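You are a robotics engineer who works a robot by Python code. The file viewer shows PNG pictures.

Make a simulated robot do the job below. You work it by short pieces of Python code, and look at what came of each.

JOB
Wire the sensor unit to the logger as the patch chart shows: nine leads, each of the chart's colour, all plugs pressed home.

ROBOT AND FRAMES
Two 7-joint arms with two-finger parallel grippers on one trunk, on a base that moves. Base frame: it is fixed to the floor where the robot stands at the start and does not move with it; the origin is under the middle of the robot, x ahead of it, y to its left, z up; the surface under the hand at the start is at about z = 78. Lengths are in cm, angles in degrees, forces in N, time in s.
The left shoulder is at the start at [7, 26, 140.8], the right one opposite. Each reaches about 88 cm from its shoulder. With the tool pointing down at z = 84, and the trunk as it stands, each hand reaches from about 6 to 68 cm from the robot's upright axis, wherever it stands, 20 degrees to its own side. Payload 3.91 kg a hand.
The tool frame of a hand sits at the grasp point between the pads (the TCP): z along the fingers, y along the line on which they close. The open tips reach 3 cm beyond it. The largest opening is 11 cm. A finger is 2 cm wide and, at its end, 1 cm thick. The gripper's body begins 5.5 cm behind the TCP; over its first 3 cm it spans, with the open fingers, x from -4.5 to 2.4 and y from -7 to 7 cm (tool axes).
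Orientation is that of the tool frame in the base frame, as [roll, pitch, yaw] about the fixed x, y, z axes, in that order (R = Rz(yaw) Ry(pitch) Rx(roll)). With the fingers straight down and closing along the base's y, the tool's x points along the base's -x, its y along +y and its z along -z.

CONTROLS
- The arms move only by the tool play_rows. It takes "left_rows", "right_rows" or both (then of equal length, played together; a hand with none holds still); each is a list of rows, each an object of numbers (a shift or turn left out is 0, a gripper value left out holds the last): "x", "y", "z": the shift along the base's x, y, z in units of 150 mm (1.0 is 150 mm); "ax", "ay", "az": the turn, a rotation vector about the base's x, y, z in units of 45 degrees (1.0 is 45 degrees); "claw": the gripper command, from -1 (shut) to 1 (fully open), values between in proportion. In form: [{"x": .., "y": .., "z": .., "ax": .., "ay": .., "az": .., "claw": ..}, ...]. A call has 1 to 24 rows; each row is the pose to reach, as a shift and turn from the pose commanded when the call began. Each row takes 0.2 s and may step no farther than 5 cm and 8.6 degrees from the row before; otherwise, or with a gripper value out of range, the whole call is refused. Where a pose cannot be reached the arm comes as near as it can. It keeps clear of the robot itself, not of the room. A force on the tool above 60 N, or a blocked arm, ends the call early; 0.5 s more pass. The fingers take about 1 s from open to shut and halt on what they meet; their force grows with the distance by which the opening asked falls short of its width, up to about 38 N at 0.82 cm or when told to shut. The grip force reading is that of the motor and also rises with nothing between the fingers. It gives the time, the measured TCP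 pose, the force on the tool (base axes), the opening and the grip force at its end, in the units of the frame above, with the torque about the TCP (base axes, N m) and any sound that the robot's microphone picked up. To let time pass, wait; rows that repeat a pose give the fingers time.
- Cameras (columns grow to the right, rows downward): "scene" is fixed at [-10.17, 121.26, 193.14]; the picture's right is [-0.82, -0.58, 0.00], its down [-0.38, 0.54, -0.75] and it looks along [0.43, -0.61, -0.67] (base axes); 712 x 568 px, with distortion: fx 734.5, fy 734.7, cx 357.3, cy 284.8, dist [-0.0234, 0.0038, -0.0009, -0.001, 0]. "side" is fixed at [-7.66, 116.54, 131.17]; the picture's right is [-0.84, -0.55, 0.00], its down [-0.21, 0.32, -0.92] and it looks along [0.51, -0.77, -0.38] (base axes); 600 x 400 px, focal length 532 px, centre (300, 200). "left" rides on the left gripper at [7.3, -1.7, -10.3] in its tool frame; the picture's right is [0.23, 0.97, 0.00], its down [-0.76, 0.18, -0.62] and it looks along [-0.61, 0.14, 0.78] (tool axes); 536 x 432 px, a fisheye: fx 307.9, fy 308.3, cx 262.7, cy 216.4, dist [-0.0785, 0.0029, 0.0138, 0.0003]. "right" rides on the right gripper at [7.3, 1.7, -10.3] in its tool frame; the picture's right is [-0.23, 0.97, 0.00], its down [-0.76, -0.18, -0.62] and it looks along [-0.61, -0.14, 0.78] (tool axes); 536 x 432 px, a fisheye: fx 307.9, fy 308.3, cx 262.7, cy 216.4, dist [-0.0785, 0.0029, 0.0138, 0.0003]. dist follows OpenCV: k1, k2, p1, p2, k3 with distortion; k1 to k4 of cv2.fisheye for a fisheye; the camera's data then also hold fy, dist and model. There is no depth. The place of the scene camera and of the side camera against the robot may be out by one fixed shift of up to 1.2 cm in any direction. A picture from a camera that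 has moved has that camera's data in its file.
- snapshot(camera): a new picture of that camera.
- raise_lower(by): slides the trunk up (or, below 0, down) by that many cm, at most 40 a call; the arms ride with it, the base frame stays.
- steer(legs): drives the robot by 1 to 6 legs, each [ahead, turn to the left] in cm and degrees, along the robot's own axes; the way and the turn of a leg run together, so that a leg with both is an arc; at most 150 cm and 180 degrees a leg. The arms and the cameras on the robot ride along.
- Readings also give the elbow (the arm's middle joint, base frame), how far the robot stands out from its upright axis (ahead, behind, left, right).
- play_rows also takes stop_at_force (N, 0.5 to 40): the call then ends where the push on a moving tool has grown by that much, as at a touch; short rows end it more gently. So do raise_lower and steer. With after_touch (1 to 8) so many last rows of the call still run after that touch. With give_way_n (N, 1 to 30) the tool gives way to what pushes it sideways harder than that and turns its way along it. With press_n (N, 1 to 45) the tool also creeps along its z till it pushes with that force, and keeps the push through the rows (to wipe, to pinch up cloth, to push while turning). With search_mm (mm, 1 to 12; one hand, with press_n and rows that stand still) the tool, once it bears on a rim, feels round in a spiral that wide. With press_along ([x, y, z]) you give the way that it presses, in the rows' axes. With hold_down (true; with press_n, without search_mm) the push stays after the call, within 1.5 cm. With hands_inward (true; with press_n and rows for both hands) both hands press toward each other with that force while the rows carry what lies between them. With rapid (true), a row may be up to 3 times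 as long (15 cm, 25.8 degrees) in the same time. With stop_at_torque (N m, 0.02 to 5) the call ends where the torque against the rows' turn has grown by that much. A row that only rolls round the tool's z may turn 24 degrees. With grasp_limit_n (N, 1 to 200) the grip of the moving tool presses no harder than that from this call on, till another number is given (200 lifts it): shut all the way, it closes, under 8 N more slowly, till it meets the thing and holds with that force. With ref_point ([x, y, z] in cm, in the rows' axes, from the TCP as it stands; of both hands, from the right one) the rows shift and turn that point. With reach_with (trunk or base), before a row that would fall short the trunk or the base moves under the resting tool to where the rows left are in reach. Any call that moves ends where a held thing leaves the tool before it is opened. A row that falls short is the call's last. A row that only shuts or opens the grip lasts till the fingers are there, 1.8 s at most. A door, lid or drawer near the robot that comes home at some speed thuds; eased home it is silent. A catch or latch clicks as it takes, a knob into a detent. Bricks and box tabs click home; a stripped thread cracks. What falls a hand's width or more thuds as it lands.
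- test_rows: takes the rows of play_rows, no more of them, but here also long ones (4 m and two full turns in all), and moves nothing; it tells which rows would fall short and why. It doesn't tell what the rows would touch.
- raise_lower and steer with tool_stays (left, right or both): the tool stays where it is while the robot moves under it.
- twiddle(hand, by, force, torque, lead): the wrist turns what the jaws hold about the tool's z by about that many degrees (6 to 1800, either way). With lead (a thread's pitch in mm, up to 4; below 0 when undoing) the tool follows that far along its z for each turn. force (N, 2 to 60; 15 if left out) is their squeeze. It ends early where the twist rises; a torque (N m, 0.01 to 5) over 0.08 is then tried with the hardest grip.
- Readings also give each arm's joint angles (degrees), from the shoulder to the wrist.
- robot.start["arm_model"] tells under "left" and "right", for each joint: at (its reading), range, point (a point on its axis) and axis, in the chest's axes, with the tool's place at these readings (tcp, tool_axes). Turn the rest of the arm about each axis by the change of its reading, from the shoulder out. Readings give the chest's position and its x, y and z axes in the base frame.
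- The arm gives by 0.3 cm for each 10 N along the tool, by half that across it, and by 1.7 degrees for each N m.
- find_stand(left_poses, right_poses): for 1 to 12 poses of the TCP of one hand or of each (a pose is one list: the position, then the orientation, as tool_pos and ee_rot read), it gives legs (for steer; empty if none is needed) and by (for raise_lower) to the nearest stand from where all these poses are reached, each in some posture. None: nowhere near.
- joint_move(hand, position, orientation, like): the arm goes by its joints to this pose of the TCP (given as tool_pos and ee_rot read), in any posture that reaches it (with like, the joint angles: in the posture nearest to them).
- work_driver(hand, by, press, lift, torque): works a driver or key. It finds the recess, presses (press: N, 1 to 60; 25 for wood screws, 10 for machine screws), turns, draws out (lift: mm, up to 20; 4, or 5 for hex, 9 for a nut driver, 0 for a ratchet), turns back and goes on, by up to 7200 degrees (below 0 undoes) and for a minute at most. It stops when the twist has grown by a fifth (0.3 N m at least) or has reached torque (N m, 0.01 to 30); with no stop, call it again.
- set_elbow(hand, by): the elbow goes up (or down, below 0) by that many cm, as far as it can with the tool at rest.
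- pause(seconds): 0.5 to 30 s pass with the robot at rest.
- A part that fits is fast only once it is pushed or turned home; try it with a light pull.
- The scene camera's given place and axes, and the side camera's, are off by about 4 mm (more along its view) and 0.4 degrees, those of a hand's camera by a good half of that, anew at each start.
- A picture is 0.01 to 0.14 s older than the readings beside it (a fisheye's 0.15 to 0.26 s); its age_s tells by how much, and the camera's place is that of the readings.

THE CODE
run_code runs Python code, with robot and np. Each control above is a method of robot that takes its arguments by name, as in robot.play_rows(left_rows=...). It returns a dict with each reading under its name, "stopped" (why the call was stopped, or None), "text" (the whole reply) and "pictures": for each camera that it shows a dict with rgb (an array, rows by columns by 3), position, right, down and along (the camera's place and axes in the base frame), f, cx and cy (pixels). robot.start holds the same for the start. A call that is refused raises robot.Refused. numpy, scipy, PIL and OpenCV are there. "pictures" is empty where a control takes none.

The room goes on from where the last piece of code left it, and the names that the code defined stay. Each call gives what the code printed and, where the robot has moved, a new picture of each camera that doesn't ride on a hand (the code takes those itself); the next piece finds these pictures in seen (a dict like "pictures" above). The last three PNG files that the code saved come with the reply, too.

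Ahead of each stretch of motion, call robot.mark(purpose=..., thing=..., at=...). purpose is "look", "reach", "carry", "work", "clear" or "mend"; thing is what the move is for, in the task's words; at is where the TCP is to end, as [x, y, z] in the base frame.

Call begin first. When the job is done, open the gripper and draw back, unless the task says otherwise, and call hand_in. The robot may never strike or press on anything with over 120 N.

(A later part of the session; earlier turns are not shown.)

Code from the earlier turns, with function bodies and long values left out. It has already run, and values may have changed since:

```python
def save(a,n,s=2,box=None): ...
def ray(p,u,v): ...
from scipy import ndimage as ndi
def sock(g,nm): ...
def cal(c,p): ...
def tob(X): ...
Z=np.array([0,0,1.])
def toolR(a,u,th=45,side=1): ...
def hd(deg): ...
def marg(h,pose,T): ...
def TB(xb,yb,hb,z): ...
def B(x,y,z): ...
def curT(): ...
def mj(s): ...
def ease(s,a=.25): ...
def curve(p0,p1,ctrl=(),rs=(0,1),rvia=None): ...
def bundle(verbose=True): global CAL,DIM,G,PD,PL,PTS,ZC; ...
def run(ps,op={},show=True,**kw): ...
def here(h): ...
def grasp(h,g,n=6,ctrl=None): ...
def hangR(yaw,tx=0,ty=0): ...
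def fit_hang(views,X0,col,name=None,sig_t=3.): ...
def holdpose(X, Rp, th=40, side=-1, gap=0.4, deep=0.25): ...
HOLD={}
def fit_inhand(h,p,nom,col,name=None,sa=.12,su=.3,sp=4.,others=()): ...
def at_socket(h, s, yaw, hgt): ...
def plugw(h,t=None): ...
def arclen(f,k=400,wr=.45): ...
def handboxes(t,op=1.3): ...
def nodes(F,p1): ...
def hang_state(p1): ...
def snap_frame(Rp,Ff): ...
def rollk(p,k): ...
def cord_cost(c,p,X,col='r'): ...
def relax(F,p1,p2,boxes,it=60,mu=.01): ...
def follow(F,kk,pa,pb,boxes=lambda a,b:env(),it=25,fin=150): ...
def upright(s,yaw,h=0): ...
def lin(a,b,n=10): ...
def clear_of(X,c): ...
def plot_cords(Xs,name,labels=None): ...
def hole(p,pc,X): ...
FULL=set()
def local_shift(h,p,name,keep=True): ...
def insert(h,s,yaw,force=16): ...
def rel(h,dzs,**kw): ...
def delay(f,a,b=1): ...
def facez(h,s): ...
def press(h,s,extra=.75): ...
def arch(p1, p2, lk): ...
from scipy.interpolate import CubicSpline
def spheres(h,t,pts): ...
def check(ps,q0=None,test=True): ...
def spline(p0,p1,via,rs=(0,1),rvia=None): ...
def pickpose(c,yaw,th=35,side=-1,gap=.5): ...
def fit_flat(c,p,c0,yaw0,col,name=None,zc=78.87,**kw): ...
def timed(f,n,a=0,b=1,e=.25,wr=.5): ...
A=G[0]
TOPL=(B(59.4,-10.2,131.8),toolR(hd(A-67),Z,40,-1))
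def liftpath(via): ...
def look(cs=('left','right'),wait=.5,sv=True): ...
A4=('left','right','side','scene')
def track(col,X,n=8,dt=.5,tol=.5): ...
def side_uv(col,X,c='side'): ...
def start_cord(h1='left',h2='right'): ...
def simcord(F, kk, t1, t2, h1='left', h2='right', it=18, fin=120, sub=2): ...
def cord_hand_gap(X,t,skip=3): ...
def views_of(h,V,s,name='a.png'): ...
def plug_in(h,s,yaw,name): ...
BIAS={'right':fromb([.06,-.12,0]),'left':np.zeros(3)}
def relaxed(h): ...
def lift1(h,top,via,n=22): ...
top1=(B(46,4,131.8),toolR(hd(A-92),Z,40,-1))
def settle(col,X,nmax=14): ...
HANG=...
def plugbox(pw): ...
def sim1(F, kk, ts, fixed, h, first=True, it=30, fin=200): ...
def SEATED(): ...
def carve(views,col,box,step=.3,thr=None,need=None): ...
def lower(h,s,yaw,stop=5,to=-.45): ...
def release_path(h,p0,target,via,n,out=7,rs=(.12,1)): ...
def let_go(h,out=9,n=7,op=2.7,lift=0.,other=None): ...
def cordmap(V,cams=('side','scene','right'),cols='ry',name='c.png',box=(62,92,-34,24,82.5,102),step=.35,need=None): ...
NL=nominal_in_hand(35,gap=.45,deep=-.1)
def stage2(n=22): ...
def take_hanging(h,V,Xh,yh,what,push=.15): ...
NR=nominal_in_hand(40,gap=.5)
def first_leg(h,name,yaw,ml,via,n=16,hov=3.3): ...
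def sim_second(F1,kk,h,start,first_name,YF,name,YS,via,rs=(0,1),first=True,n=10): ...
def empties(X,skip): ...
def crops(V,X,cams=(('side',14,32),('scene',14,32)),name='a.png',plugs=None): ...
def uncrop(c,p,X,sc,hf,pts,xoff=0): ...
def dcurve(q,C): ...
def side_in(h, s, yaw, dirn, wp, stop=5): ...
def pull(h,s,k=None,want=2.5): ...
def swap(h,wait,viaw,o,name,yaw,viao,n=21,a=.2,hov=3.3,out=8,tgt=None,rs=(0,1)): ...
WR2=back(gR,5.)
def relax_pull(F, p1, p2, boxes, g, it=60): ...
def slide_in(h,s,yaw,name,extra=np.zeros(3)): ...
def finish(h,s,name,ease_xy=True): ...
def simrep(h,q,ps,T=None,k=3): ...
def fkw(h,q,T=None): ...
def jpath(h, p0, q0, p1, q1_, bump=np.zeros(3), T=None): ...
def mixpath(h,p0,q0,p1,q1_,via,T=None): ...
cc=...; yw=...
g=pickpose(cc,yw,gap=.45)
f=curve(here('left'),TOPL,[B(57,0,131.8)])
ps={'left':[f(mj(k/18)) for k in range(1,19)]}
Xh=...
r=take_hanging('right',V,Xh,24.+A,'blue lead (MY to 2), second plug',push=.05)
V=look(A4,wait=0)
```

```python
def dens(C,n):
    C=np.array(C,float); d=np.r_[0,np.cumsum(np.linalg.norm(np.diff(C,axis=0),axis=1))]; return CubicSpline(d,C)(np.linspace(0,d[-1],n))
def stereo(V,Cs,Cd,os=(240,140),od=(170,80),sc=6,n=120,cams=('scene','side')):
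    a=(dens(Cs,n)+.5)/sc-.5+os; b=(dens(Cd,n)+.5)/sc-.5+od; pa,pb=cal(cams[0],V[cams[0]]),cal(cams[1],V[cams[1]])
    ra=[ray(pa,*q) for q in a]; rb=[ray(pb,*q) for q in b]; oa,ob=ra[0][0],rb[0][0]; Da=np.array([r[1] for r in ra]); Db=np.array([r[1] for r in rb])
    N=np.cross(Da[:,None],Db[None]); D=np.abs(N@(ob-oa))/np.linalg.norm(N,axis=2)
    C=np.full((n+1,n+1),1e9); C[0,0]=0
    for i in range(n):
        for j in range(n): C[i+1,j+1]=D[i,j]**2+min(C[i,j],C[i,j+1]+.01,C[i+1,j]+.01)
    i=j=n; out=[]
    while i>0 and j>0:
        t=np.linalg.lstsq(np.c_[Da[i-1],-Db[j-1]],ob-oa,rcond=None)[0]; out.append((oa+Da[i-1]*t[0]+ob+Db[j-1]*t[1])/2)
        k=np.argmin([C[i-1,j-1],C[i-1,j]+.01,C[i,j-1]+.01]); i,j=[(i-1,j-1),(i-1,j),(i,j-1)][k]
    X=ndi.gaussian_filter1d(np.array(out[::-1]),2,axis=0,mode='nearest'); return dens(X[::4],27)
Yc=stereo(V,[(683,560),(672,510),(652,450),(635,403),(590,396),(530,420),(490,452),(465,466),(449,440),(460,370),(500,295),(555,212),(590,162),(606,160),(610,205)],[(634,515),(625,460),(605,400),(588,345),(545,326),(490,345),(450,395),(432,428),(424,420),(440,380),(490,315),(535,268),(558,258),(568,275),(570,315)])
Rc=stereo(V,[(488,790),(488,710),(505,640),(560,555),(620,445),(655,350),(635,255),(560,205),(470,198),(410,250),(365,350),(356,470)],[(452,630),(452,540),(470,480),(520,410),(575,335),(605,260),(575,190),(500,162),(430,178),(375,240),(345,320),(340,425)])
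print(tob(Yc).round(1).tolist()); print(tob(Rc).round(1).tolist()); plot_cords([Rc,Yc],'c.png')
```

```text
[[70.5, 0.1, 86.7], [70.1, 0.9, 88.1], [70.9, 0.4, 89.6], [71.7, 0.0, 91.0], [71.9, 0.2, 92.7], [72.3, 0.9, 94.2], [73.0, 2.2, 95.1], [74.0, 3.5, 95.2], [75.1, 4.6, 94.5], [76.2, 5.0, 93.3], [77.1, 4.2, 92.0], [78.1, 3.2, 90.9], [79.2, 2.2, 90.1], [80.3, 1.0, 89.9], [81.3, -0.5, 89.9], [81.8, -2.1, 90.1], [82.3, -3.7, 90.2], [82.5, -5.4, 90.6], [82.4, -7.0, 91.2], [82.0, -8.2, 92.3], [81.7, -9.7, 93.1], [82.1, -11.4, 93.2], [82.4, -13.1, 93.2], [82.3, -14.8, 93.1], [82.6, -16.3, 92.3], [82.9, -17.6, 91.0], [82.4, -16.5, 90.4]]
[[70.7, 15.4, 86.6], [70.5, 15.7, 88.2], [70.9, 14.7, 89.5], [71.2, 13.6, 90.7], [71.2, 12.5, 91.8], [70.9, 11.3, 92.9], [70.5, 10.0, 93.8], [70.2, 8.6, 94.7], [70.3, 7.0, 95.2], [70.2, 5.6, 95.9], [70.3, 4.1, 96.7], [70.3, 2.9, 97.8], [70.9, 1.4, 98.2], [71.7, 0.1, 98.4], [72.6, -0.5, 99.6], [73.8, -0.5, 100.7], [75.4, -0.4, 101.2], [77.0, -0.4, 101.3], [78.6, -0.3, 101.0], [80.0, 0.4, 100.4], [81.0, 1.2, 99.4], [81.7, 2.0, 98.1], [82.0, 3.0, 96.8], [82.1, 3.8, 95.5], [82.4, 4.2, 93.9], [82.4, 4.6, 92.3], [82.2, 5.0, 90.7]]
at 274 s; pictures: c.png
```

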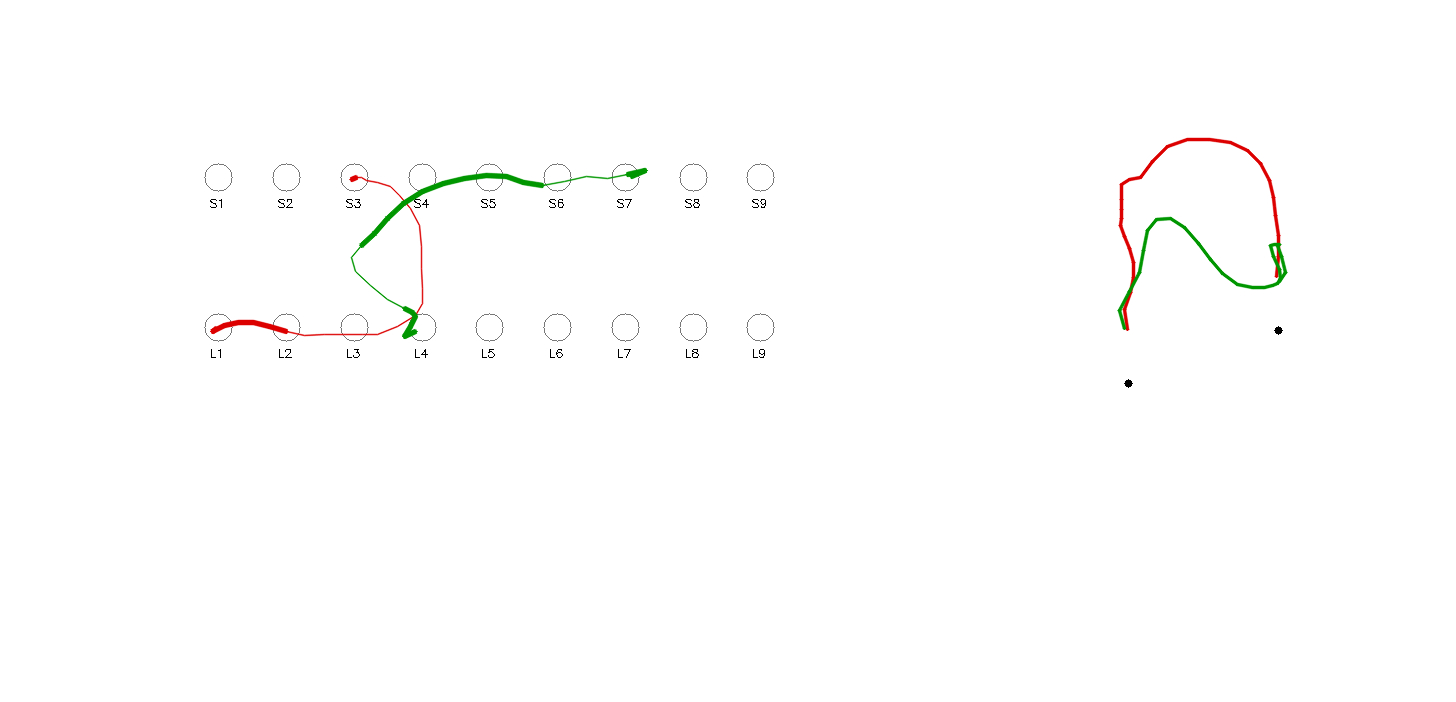

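```python
HOLD['left']=NL
def first_leg2(h,name,yaw,ml,via,n=18,hov=1.8,run_in=3.,dirn=None):
    o='left' if h=='right' else 'right'; S=sock(G,name); d=hd(A+yaw) if dirn is None else dirn
    t=at_socket(h,S,yaw,hov); v=list(via)+[at_socket(h,S-d*(run_in+1.8),yaw,hov+2.2)[0],at_socket(h,S-d*(run_in-.6),yaw,hov+.25)[0],at_socket(h,S-d*1.,yaw,hov+.02)[0]]
    g=arclen(spline(here(h),t,v,rs=(0,.7)),200,.5)
    return {h:[g(.5*ease(k/n,.25)+.5*(1-(1-ease(k/n,.25))**1.6)) for k in range(1,n+1)],o:timed(curve(here(o),ml),n,0,.85,e=.28)}
ml=(B(68,-2,123),toolR(hd(A-75),Z,40,-1))
F0,kk=start_cord(); res_={}; Xs=[]; lab=[]
for YR in(10,25):
    ps=first_leg2('right','S5',YR,ml,[B(61,-7.5,96),B(69,-8.5,98)])
    print(YR,check(ps)); F1,X1=simcord(F0,kk,ps['left'][1::2],ps['right'][1::2]); res_[YR]=F1
    for YS in(-30,-5,15):
        X,Xe=sim_second(F1,kk,'left',ml,'S5',YR,'L2',YS,[B(64,8,107),B(64.5,10,95)])
        print(YR,YS,empties(Xe,('S5','L2'))); Xs.append(Xe); lab.append((YR,YS))
plot_cords(Xs,'c.png',lab); print(np.array([tob(plugw('right',p)[0]) for p in ps['right']]).round(1))
```

```text
sim left 18 q [110.   8. -96.  70. -51.  20.  97.] err 0.0 marg 21 elb [ 50.  34. 140.] wall 33 chart 18 low 124
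sim right 18 q [  48.    5.  -36.   58.  -20.  -46. -139.] err 0.0 marg 13 elb [ 38. -20. 104.] wall 17 chart 8 low 85
arm gap 10.5 at row 10
test: every row is in reach steps True
10 True
10 -30 {}
10 -5 {'L6': (np.float64(2.1), np.float64(15.4))}
10 15 {'L6': (np.float64(1.6), np.float64(14.4))}
sim left 18 q [110.   8. -96.  70. -51.  20.  97.] err 0.0 marg 21 elb [ 50.  34. 140.] wall 33 chart 18 low 124
sim right 18 q [  49.    3.  -22.   51.  -34.  -39. -154.] err 0.0 marg 7 elb [ 38. -20. 105.] wall 17 chart 8 low 85
arm gap 11.7 at row 8
test: every row is in reach steps True
25 True
25 -30 {'L6': (np.float64(2.4), np.float64(15.8))}
25 -5 {'L6': (np.float64(1.7), np.float64(14.7))}
25 15 {}
[[57.1 -5.4 86.9]
 [57.5 -5.5 87.6]
 [58.4 -5.7 89.1]
 [59.9 -6.1 91.2]
 [61.8 -6.5 93.3]
 [64.  -6.9 94.9]
 [66.5 -7.2 95.9]
 [69.1 -7.5 96.2]
 [71.5 -7.8 96. ]
 [73.7 -8.  95.2]
 [75.7 -8.1 94. ]
 [77.3 -7.9 92.6]
 [78.6 -7.4 91.2]
 [79.9 -6.8 90.1]
 [81.2 -6.2 89.8]
 [82.  -5.8 89.7]
 [82.3 -5.7 89.7]
 [82.3 -5.7 89.7]]
at 274 s; pictures: scene, side, c.png
```

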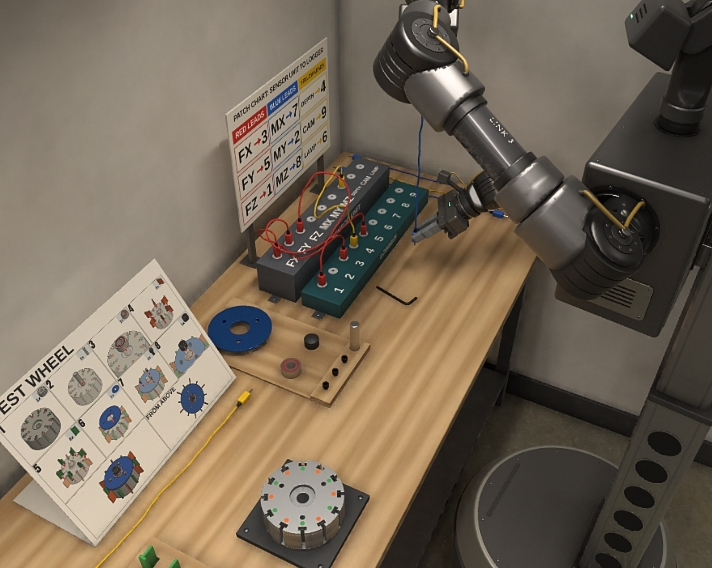

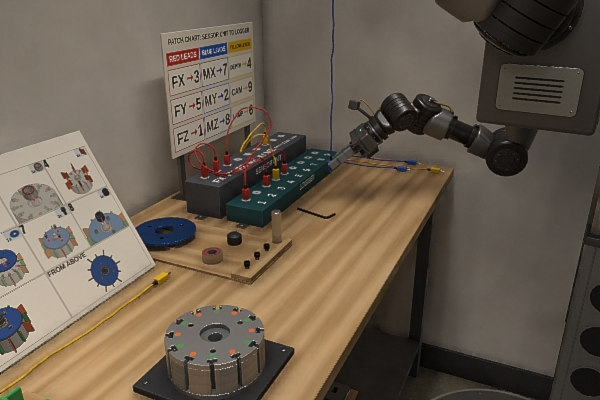

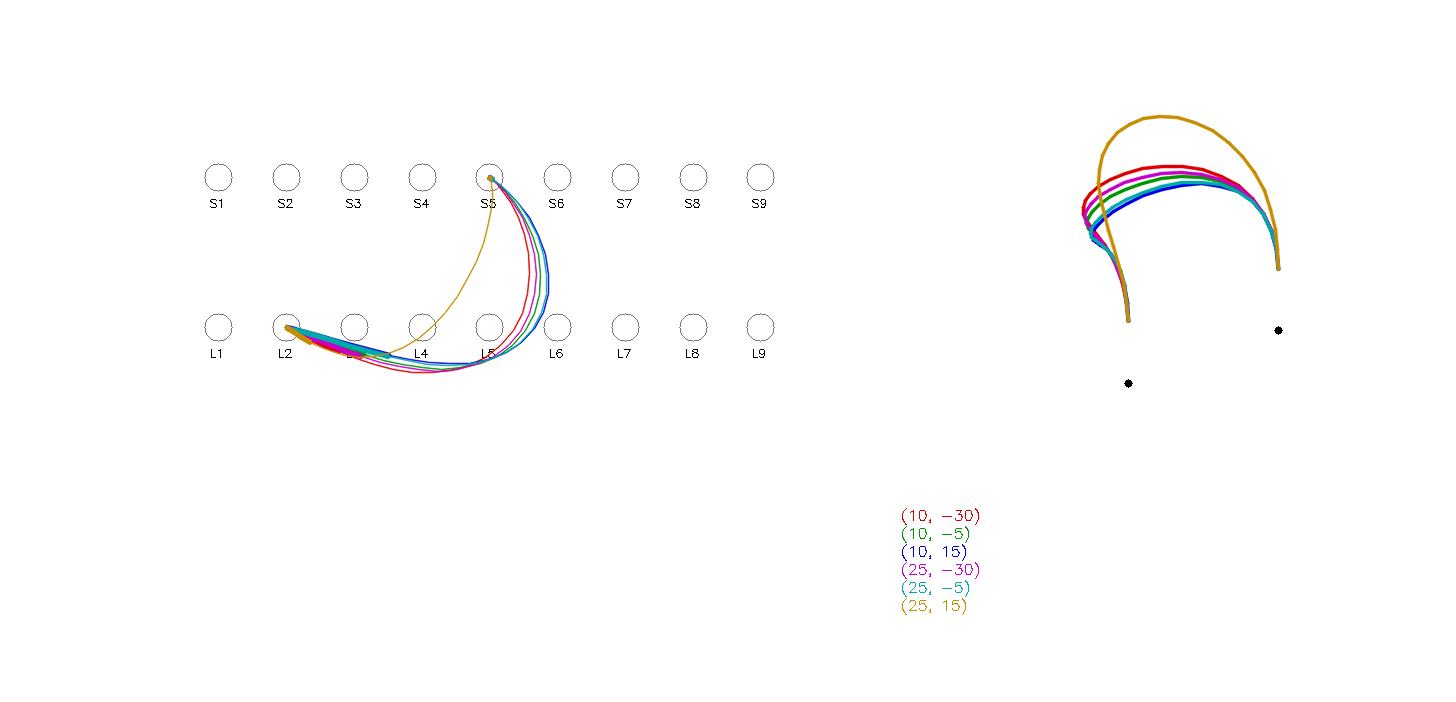

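```python
YR=15
ps=first_leg2('right','S5',YR,ml,[B(61,-7.5,95.5),B(69,-8.5,97.5)],n=19)
if check(ps):
    robot.mark(purpose='carry',thing='blue lead plug to sensor socket MY',at=at_socket('right',sock(G,'S5'),YR,0)[0].tolist())
    r=run(ps)
    V=look(A4)
    H1=HOLD['right']; HOLD['right']=fit_inhand('right',V['right'],NR,'b',sp=.7)
    s=local_shift('right',V['right'],'S5')+BIAS['right']; print(facez('right',s)); views_of('right',V,s)
```

```text
sim left 19 q [110.   8. -96.  70. -51.  20.  97.] err 0.0 marg 21 elb [ 50.  34. 140.] wall 33 chart 18 low 124
sim right 19 q [  47.    4.  -30.   57.  -24.  -44. -145.] err 0.0 marg 13 elb [ 38. -20. 104.] wall 17 chart 8 low 85
arm gap 11.1 at row 10
test: every row is in reach steps True
t 278.1 stopped None chest [  4.25  10.78 127.72]
  right posB [80.43 -6.06 91.71] rot [179.5, -48.9, 23.7] F [0.2, 0.6, 0.3] open 1.29 gf 38.4 q [  48.    4.  -31.   57.  -24.  -44. -144.] elbB [ 38. -20. 104.]
  left posB [ 68.    -1.86 122.99] rot [179.8, 39.8, 113.6] F [-0.6, -0.2, 0.3] open 1.26 gf 38.1 q [110.   8. -96.  71. -51.  20.  98.] elbB [ 50.  35. 141.]
  extra {"left joints allow a turn about the tool's z of": [300.0, -90.0], "right joints allow a turn about the tool's z of": [100.0, -130.0]}
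inhand right da,du,pitch [0.03 0.01 0.21] res px [-0.1 -0.1  0.4 -0.  -0.1  0.1 -0.5  3.6] [-1, -1, -1, 1, 1, 1, 1, 1]
local S5 [-0.12  0.03 -0.01] [('S4', [-0.0, 0.1]), ('S6', [0.1, -0.2]), ('S8', [0.1, -0.1])]
[-0.09  0.11  1.91]
at 279 s; pictures: scene, side, l.png, r.png, a.png
```

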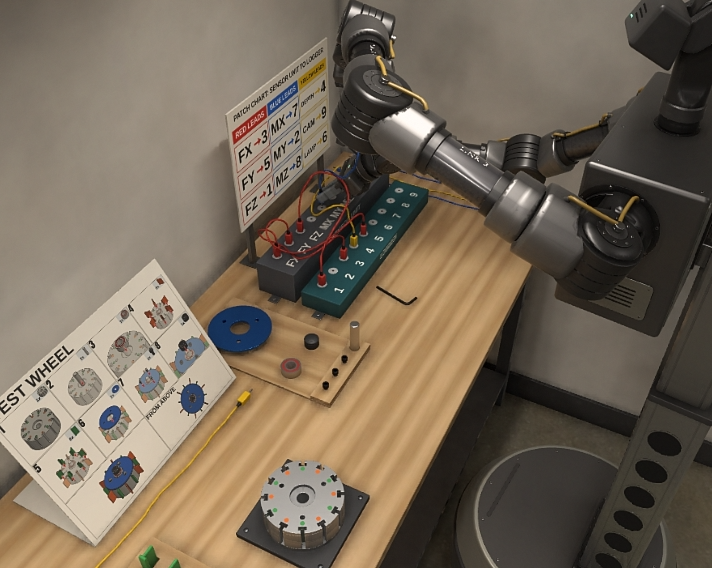

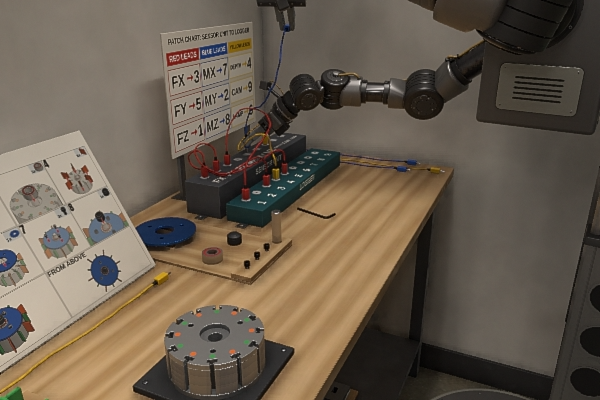

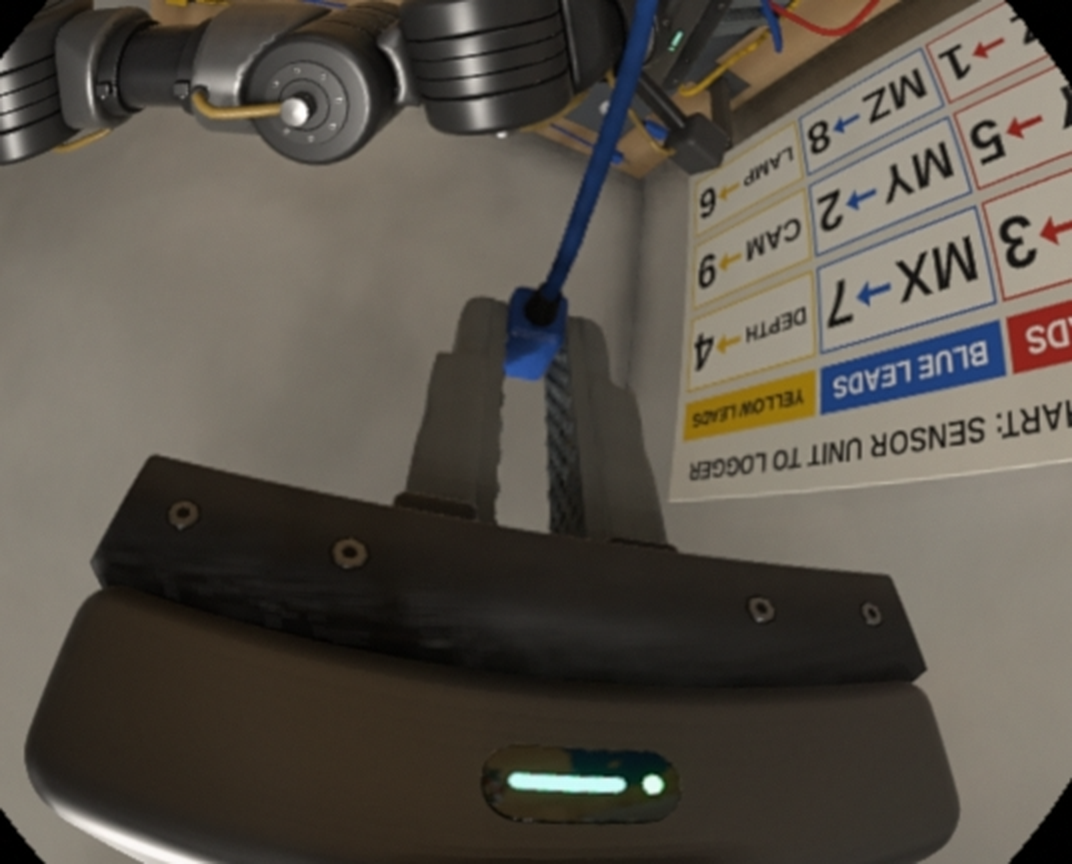

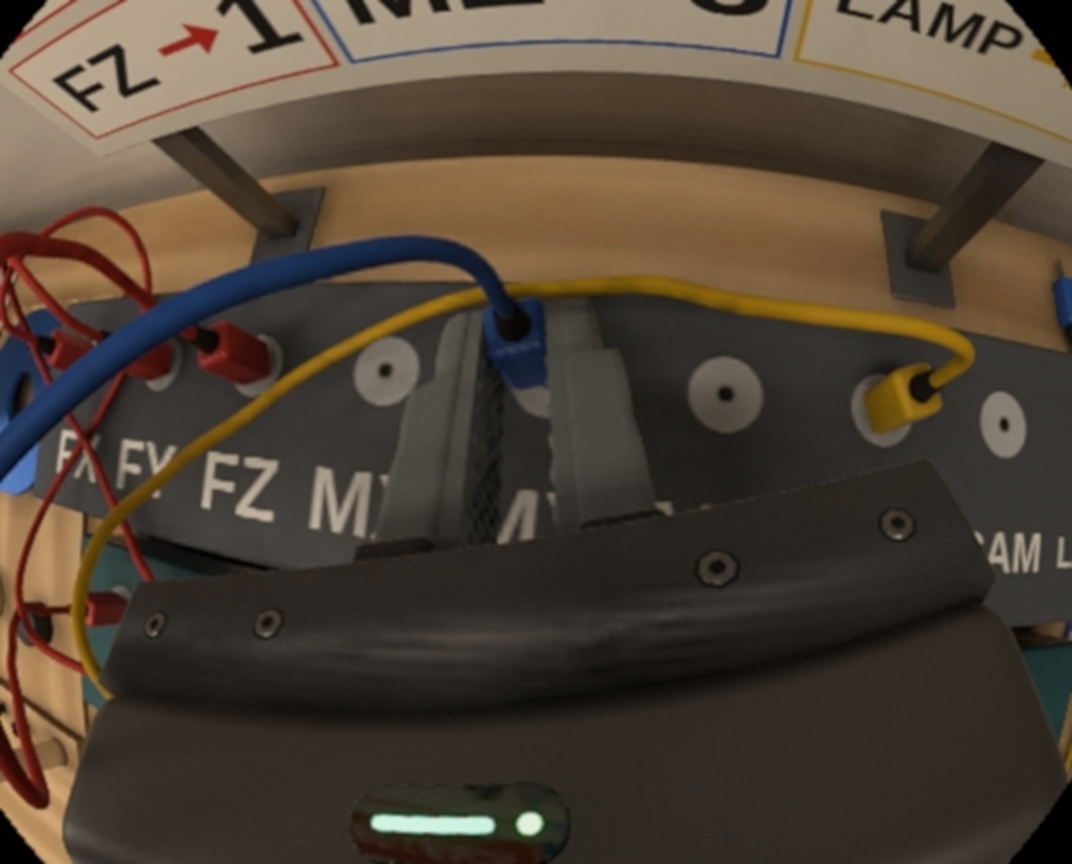

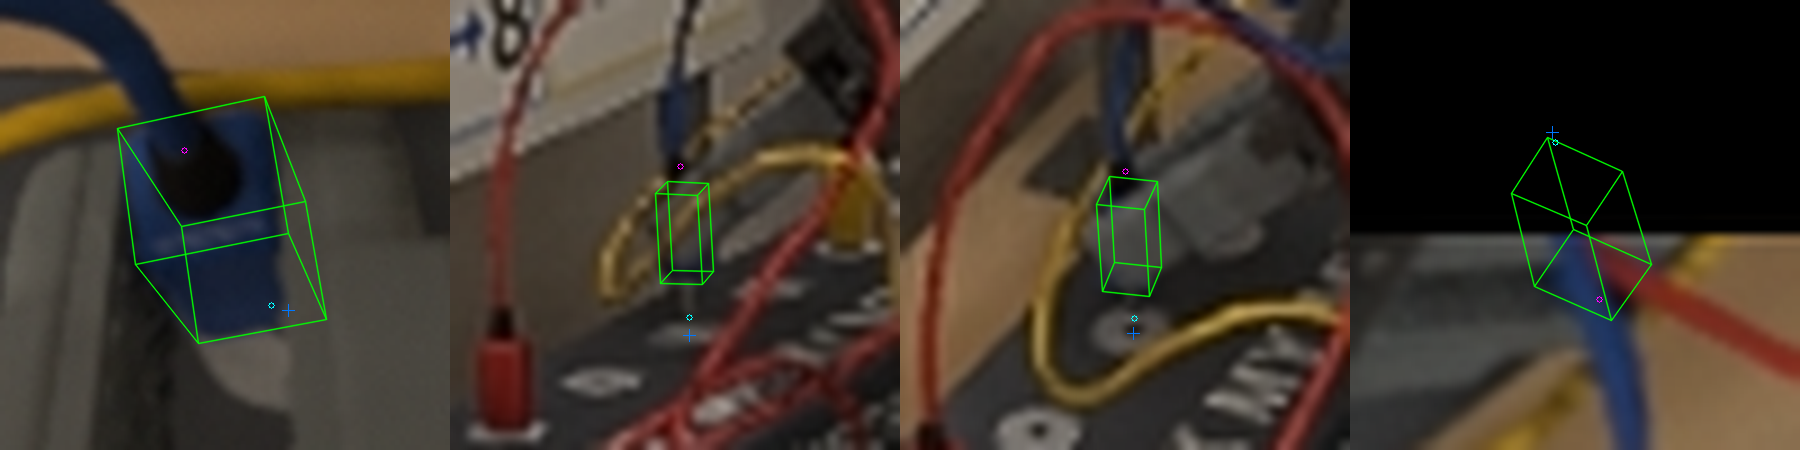

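```python
def seat(h,s,yaw,name,stop=16,extra=np.zeros(3)):
    z0=facez(h,s)[2]; zs=([(z0+1.9)/2,1.9] if z0>2.4 else [z0-.05,z0-.2])+[1.35,.9,.4,-.1,-.55,-.95]; zs=[z for i,z in enumerate(zs) if i<2 or z<zs[1]-.1]
    r=run({h:[at_socket(h,s+extra,yaw,z) for z in zs]},show=False,stop_at_force=stop); f=facez(h,s); print('seat: face',f,'F',r[h+'_contact_force'],'heard',r.get('heard'),'|',r['stopped'])
    if not r.get('heard'):
        if f[2]>1.02: print('ON THE RIM'); return False
        return finish(h,s,name)
    z0=f[2]; r=pull(h,s); ok=r[h+'_contact_force'][2]<-1.5 and facez(h,s)[2]-z0<.2
    if ok: FULL.add(name)
    print('held' if ok else 'CHECK PULL'); return ok
robot.mark(purpose='work',thing='blue lead plug in sensor socket MY',at=at_socket('right',s,YR,0)[0].tolist())
ok=seat('right',s,YR,'S5')
```

```text
seat: face [0.1  0.03 0.08] F [-6.6, -1.7, 15.0] heard snap | None
pull: face [ 0.05 -0.04  0.03] F [-1.17, 2.17, -0.75] [-2.0, 1.1, -1.0] heard None
CHECK PULL
at 282 s; pictures: scene, side
```

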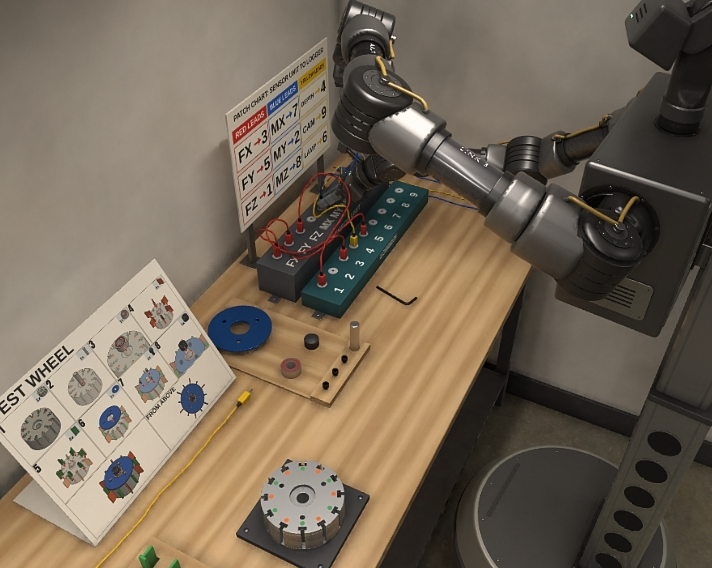

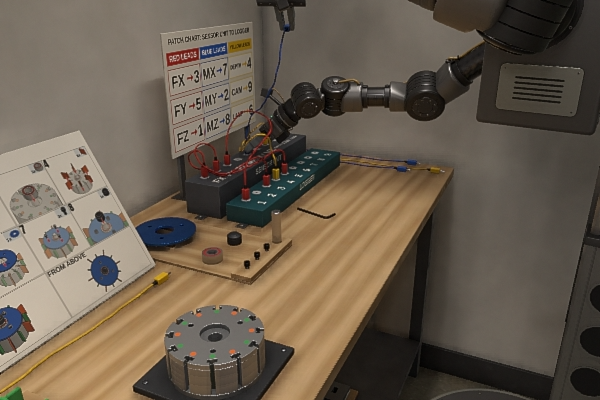

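```python
r=rel('right',[.12,.2,.2,.2]); print(facez('right',s),r.get('right_mean force'),r['right_contact_force'],r.get('heard'))
V=look(A4,wait=0); views_of('right',V,s)
print(fit_inhand('right',V['right'],NR,'b',sp=.7)[0],HOLD['right'][0]); s2=local_shift('right',V['right'],'S5',keep=False); print(facez('right',s2))
```

```text
[ 0.06 -0.05  0.05] [-1.42, 2.26, -4.71] [-1.5, 2.8, -6.4] None
inhand right da,du,pitch [-0.01  0.01 -0.08] res px [ 0.7  2.  -1.5 -1.3 -0.2 -0.3 -0.  -0.1  3.4] [-1, -1, -1, -1, 1, 1, 1, 1, 1]
[-0.09  0.    2.66] [-0.12  0.    2.69]
local S5 [-0.03  0.02  0.03] [('S4', [0.3, 0.1]), ('S6', [-0.2, -0.2]), ('S8', [0.2, 0.2])]
[ 0.05 -0.02  0.01]
at 283 s; pictures: scene, side, l.png, r.png, a.png
```

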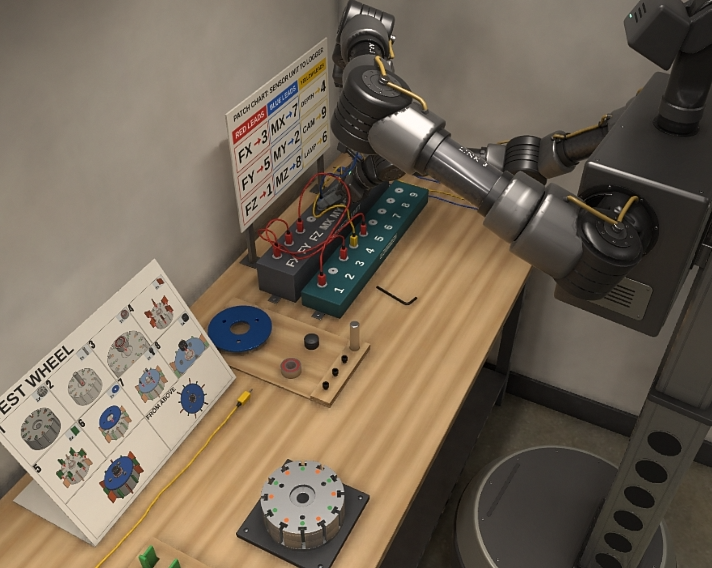

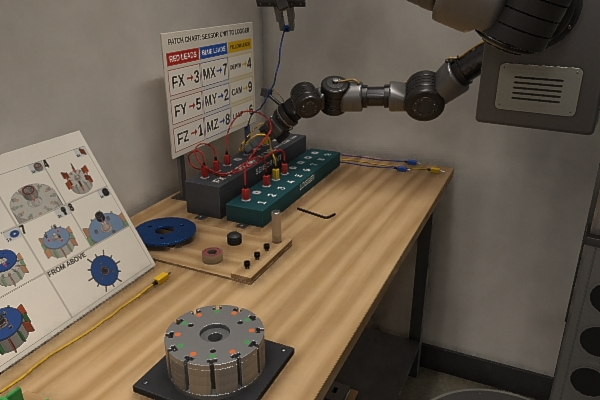

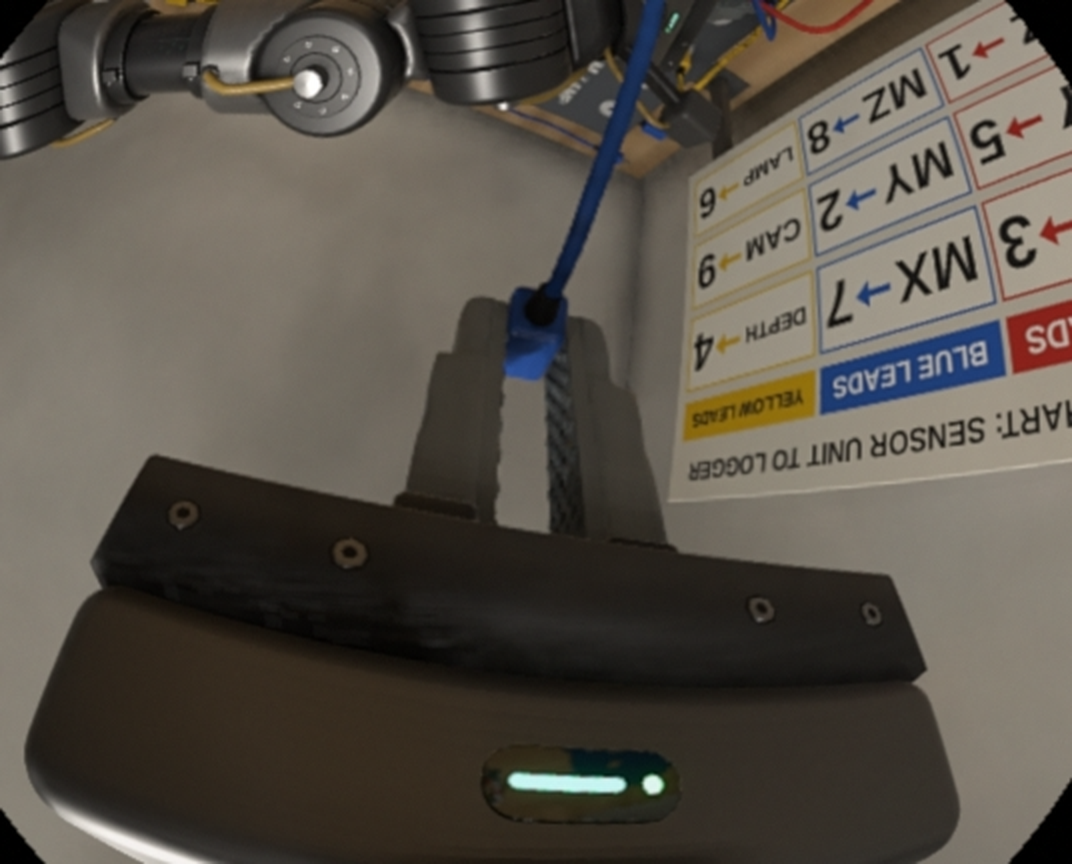

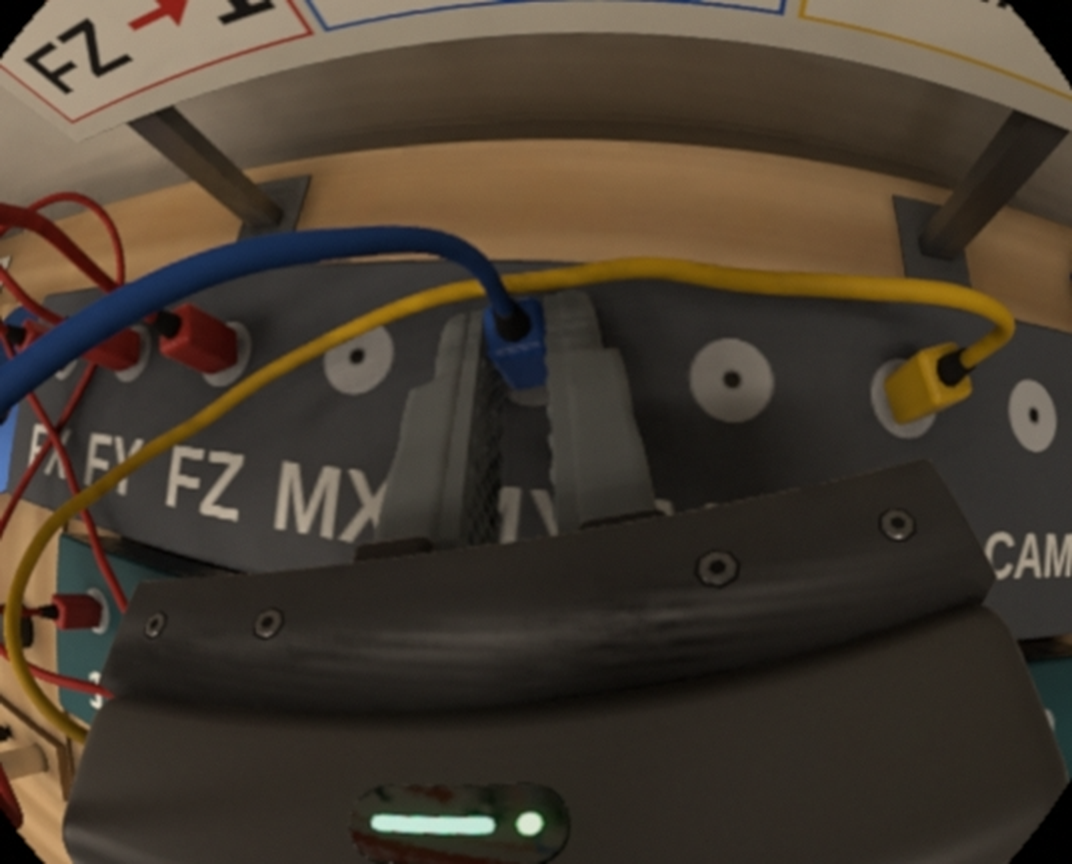

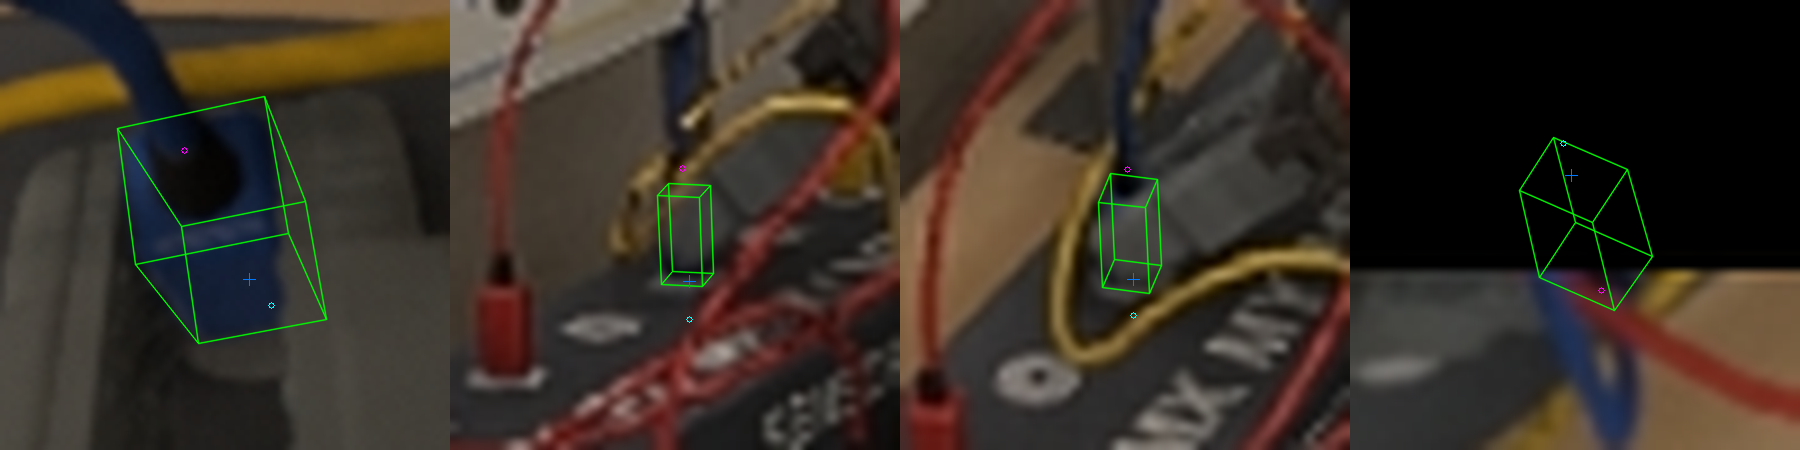

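```python
FULL.add('S5')
def inspose2(name,yaw,th,hgt=0,gap=.5):
    return holdpose(sock(G,name)+Z*(1.4+hgt),hangR(A+yaw),th,gap=gap,deep=.1)
def best(h,poses,T): 
    m=[marg(h,p,T) for p in poses]; i=int(np.argmax(m)); return i,m[i]
cur=tob(curT()[0]); print(cur,np.degrees(np.arctan2(curT()[1][1,0],curT()[1][0,0]))-A)
y2a=PTS['y2a']; print(tob(y2a))
for hb in(-6,-15,-22,-30,-38):
  for z in(112,120,128):
    T=TB(cur[0],cur[1],hb,z); row=[]
    row.append('y2a '+'/'.join('%d'%marg('left',pickpose(y2a,A-90,th),T) for th in(25,30,35)))
    for h,n,th,ys in(('right','S9',40,(-10,0,10)),('left','L6',30,(-45,-30,-15)),('left','S9',30,(-55,-45,-35)),('right','L6',40,(0,12,24)),('left','S4',40,(-35,-20,-5)),('left','S6',40,(-45,-35,-20)),('left','S8',40,(-50,-40,-30)),('right','L7',22,(-10,0,12)),('right','L9',22,(-15,-5,5))):
        i,m=best(h,[inspose2(n,y,th) for y in ys],T); row.append('%s%s %d@%d'%(h[0],n,m,ys[i]))
    print(hb,z,' | '.join(row))
```

```text
[  4.36  10.69 127.65] -6.113254980483218
[70.09 48.47 78.98]
-6 112 y2a 24/25/26 | rS9 50@10 | lL6 27@-45 | lS9 -1@-55 | rL6 42@12 | lS4 29@-35 | lS6 9@-45 | lS8 -1@-50 | rL7 39@-10 | rL9 42@5
-6 120 y2a 28/28/25 | rS9 56@10 | lL6 25@-45 | lS9 -1@-55 | rL6 51@24 | lS4 27@-35 | lS6 3@-35 | lS8 -1@-50 | rL7 48@12 | rL9 47@-15
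-6 128 y2a 24/23/15 | rS9 51@0 | lL6 20@-45 | lS9 -1@-55 | rL6 56@24 | lS4 23@-35 | lS6 -1@-45 | lS8 -1@-50 | rL7 57@12 | rL9 57@-5
-15 112 y2a 24/26/27 | rS9 42@10 | lL6 39@-45 | lS9 -1@-55 | rL6 48@24 | lS4 43@-35 | lS6 29@-45 | lS8 -1@-50 | rL7 48@12 | rL9 49@-15
-15 120 y2a 31/32/33 | rS9 39@10 | lL6 37@-45 | lS9 -1@-55 | rL6 46@24 | lS4 42@-35 | lS6 27@-45 | lS8 -1@-50 | rL7 52@12 | rL9 53@-5
-15 128 y2a 36/34/30 | rS9 31@0 | lL6 33@-45 | lS9 -1@-55 | rL6 43@24 | lS4 39@-35 | lS6 21@-45 | lS8 -1@-50 | rL7 47@12 | rL9 53@5
-22 112 y2a 21/24/26 | rS9 26@0 | lL6 47@-45 | lS9 15@-55 | rL6 37@24 | lS4 45@-35 | lS6 42@-45 | lS8 22@-50 | rL7 45@12 | rL9 48@5
-22 120 y2a 32/34/36 | rS9 20@0 | lL6 47@-45 | lS9 -1@-55 | rL6 36@24 | lS4 53@-35 | lS6 40@-45 | lS8 17@-50 | rL7 42@12 | rL9 48@5
-22 128 y2a 39/41/39 | rS9 -1@-10 | lL6 43@-45 | lS9 -1@-55 | rL6 32@24 | lS4 51@-35 | lS6 36@-45 | lS8 -1@-50 | rL7 37@12 | rL9 43@5
-30 112 y2a 39/39/38 | rS9 -1@-10 | lL6 41@-30 | lS9 35@-55 | rL6 25@24 | lS4 44@-35 | lS6 47@-45 | lS8 39@-50 | rL7 34@12 | rL9 40@5
-30 120 y2a 34/37/40 | rS9 -1@-10 | lL6 48@-30 | lS9 31@-55 | rL6 23@24 | lS4 53@-35 | lS6 54@-45 | lS8 37@-50 | rL7 31@12 | rL9 37@5
-30 128 y2a 46/48/47 | rS9 -1@-10 | lL6 53@-45 | lS9 -1@-55 | rL6 18@24 | lS4 62@-35 | lS6 50@-45 | lS8 31@-50 | rL7 25@12 | rL9 30@5
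-38 112 y2a 43/44/45 | rS9 -1@-10 | lL6 33@-30 | lS9 50@-55 | rL6 12@24 | lS4 41@-35 | lS6 46@-45 | lS8 48@-50 | rL7 22@12 | rL9 28@5
-38 120 y2a 51/52/53 | rS9 -1@-10 | lL6 40@-30 | lS9 47@-55 | rL6 9@12 | lS4 46@-35 | lS6 54@-45 | lS8 52@-50 | rL7 18@12 | rL9 23@5
-38 128 y2a 61/57/52 | rS9 -1@-10 | lL6 52@-30 | lS9 40@-55 | rL6 3@12 | lS4 54@-35 | lS6 63@-45 | lS8 48@-50 | rL7 10@12 | rL9 12@-5
at 283 s; pictures: none, as the robot has not moved
```

```python
YL=-12; S_=sock(G,'L2'); d=hd(A+YL)
ps,op=swap('right',WR2,[B(65,-9.5,97)],'left','L2',YL,[B(64,8,108),B(63.5,11,97),at_socket('left',S_-d*2.2,YL,3.6)[0]],a=.08,hov=2.6)
print(np.array([np.r_[tob(a[0]),tob(b[0])] for a,b in zip(ps['right'],ps['left'])]).round(1)[1::2])
if check(ps):
    robot.mark(purpose='carry',thing='blue lead plug to logger socket 2',at=at_socket('left',S_,YL,0)[0].tolist())
    r=run(ps,op)
    V=look(A4)
    HOLD['left']=fit_inhand('left',V['left'],NL,'b',sp=.5,sa=.2,su=.1)
    s=local_shift('left',V['left'],'L2')+BIAS['left']; print(facez('left',s)); views_of('left',V,s)
```

```text
[[ 80.4  -6.2  89.8  68.   -1.7 123. ]
 [ 80.4  -6.2  89.8  67.8  -1.3 122.5]
 [ 79.4  -6.5  90.7  67.    0.6 119.9]
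 [ 76.8  -7.2  93.   65.9   3.3 116.2]
 [ 73.7  -8.1  95.5  64.8   5.7 112.3]
 [ 69.9  -8.9  96.8  64.    7.9 108.3]
 [ 66.   -9.4  97.1  63.5   9.5 104. ]
 [ 62.   -9.5  96.4  63.4  10.7  99.4]
 [ 58.3  -9.2  95.   63.7  11.2  94.4]
 [ 54.8  -8.6  93.2  65.3  11.1  90. ]
 [ 52.7  -8.2  92.   67.8  10.6  88.3]
 [ 52.3  -8.2  91.8  68.4  10.5  88.1]]
sim left 24 q [  92.   -4. -147.   89.  -30.  -52.   -4.] err 0.0 marg 0 elb [ 51.  27. 126.] wall 41 chart 18 low 92
sim right 24 q [  11.   13.   -8.  121.  -71.  -59. -119.] err 0.0 marg 8 elb [ 17. -25.  92.] wall 14 chart 8 low 86
arm gap 9.3 at row 10
test: every row is in reach steps True
t 288.0 stopped None chest [  4.27  10.77 127.82]
  right posB [52.34 -8.1  91.69] rot [-179.8, -50.0, 33.6] F [0.3, -1.0, -0.1] open 4.27 gf 0.0 q [  12.   19.  -16.  121.  -61.  -58. -118.] elbB [ 18. -29.  93.]
  left posB [68.46 10.32 88.21] rot [-179.6, -55.2, -4.0] F [0.2, 0.2, 0.3] open 1.28 gf 37.6 q [  85.    5. -132.   88.  -29.  -57.  -22.] elbB [ 51.  33. 122.]
  extra {"left joints allow a turn about the tool's z of": [170.0, -300.0], "right joints allow a turn about the tool's z of": [290.0, -60.0]}
inhand left da,du,pitch [ 0.05 -0.07  0.2 ] res px [-0.  -0.1  0.7  1.3 -0.2  0.2  0.  -0.1] [-1, -1, -1, 1, 1, 1, 1, 1]
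local L2 [0.09 0.05 0.04] [('L6', [-0.0, 0.1]), ('L7', [-0.2, -0.0]), ('L8', [-0.3, -0.1]), ('S4', [0.2, 0.6]), ('S8', [-0.2, 0.4])]
[-0.04 -0.18  2.62]
at 289 s; pictures: scene, side, l.png, r.png, a.png
```

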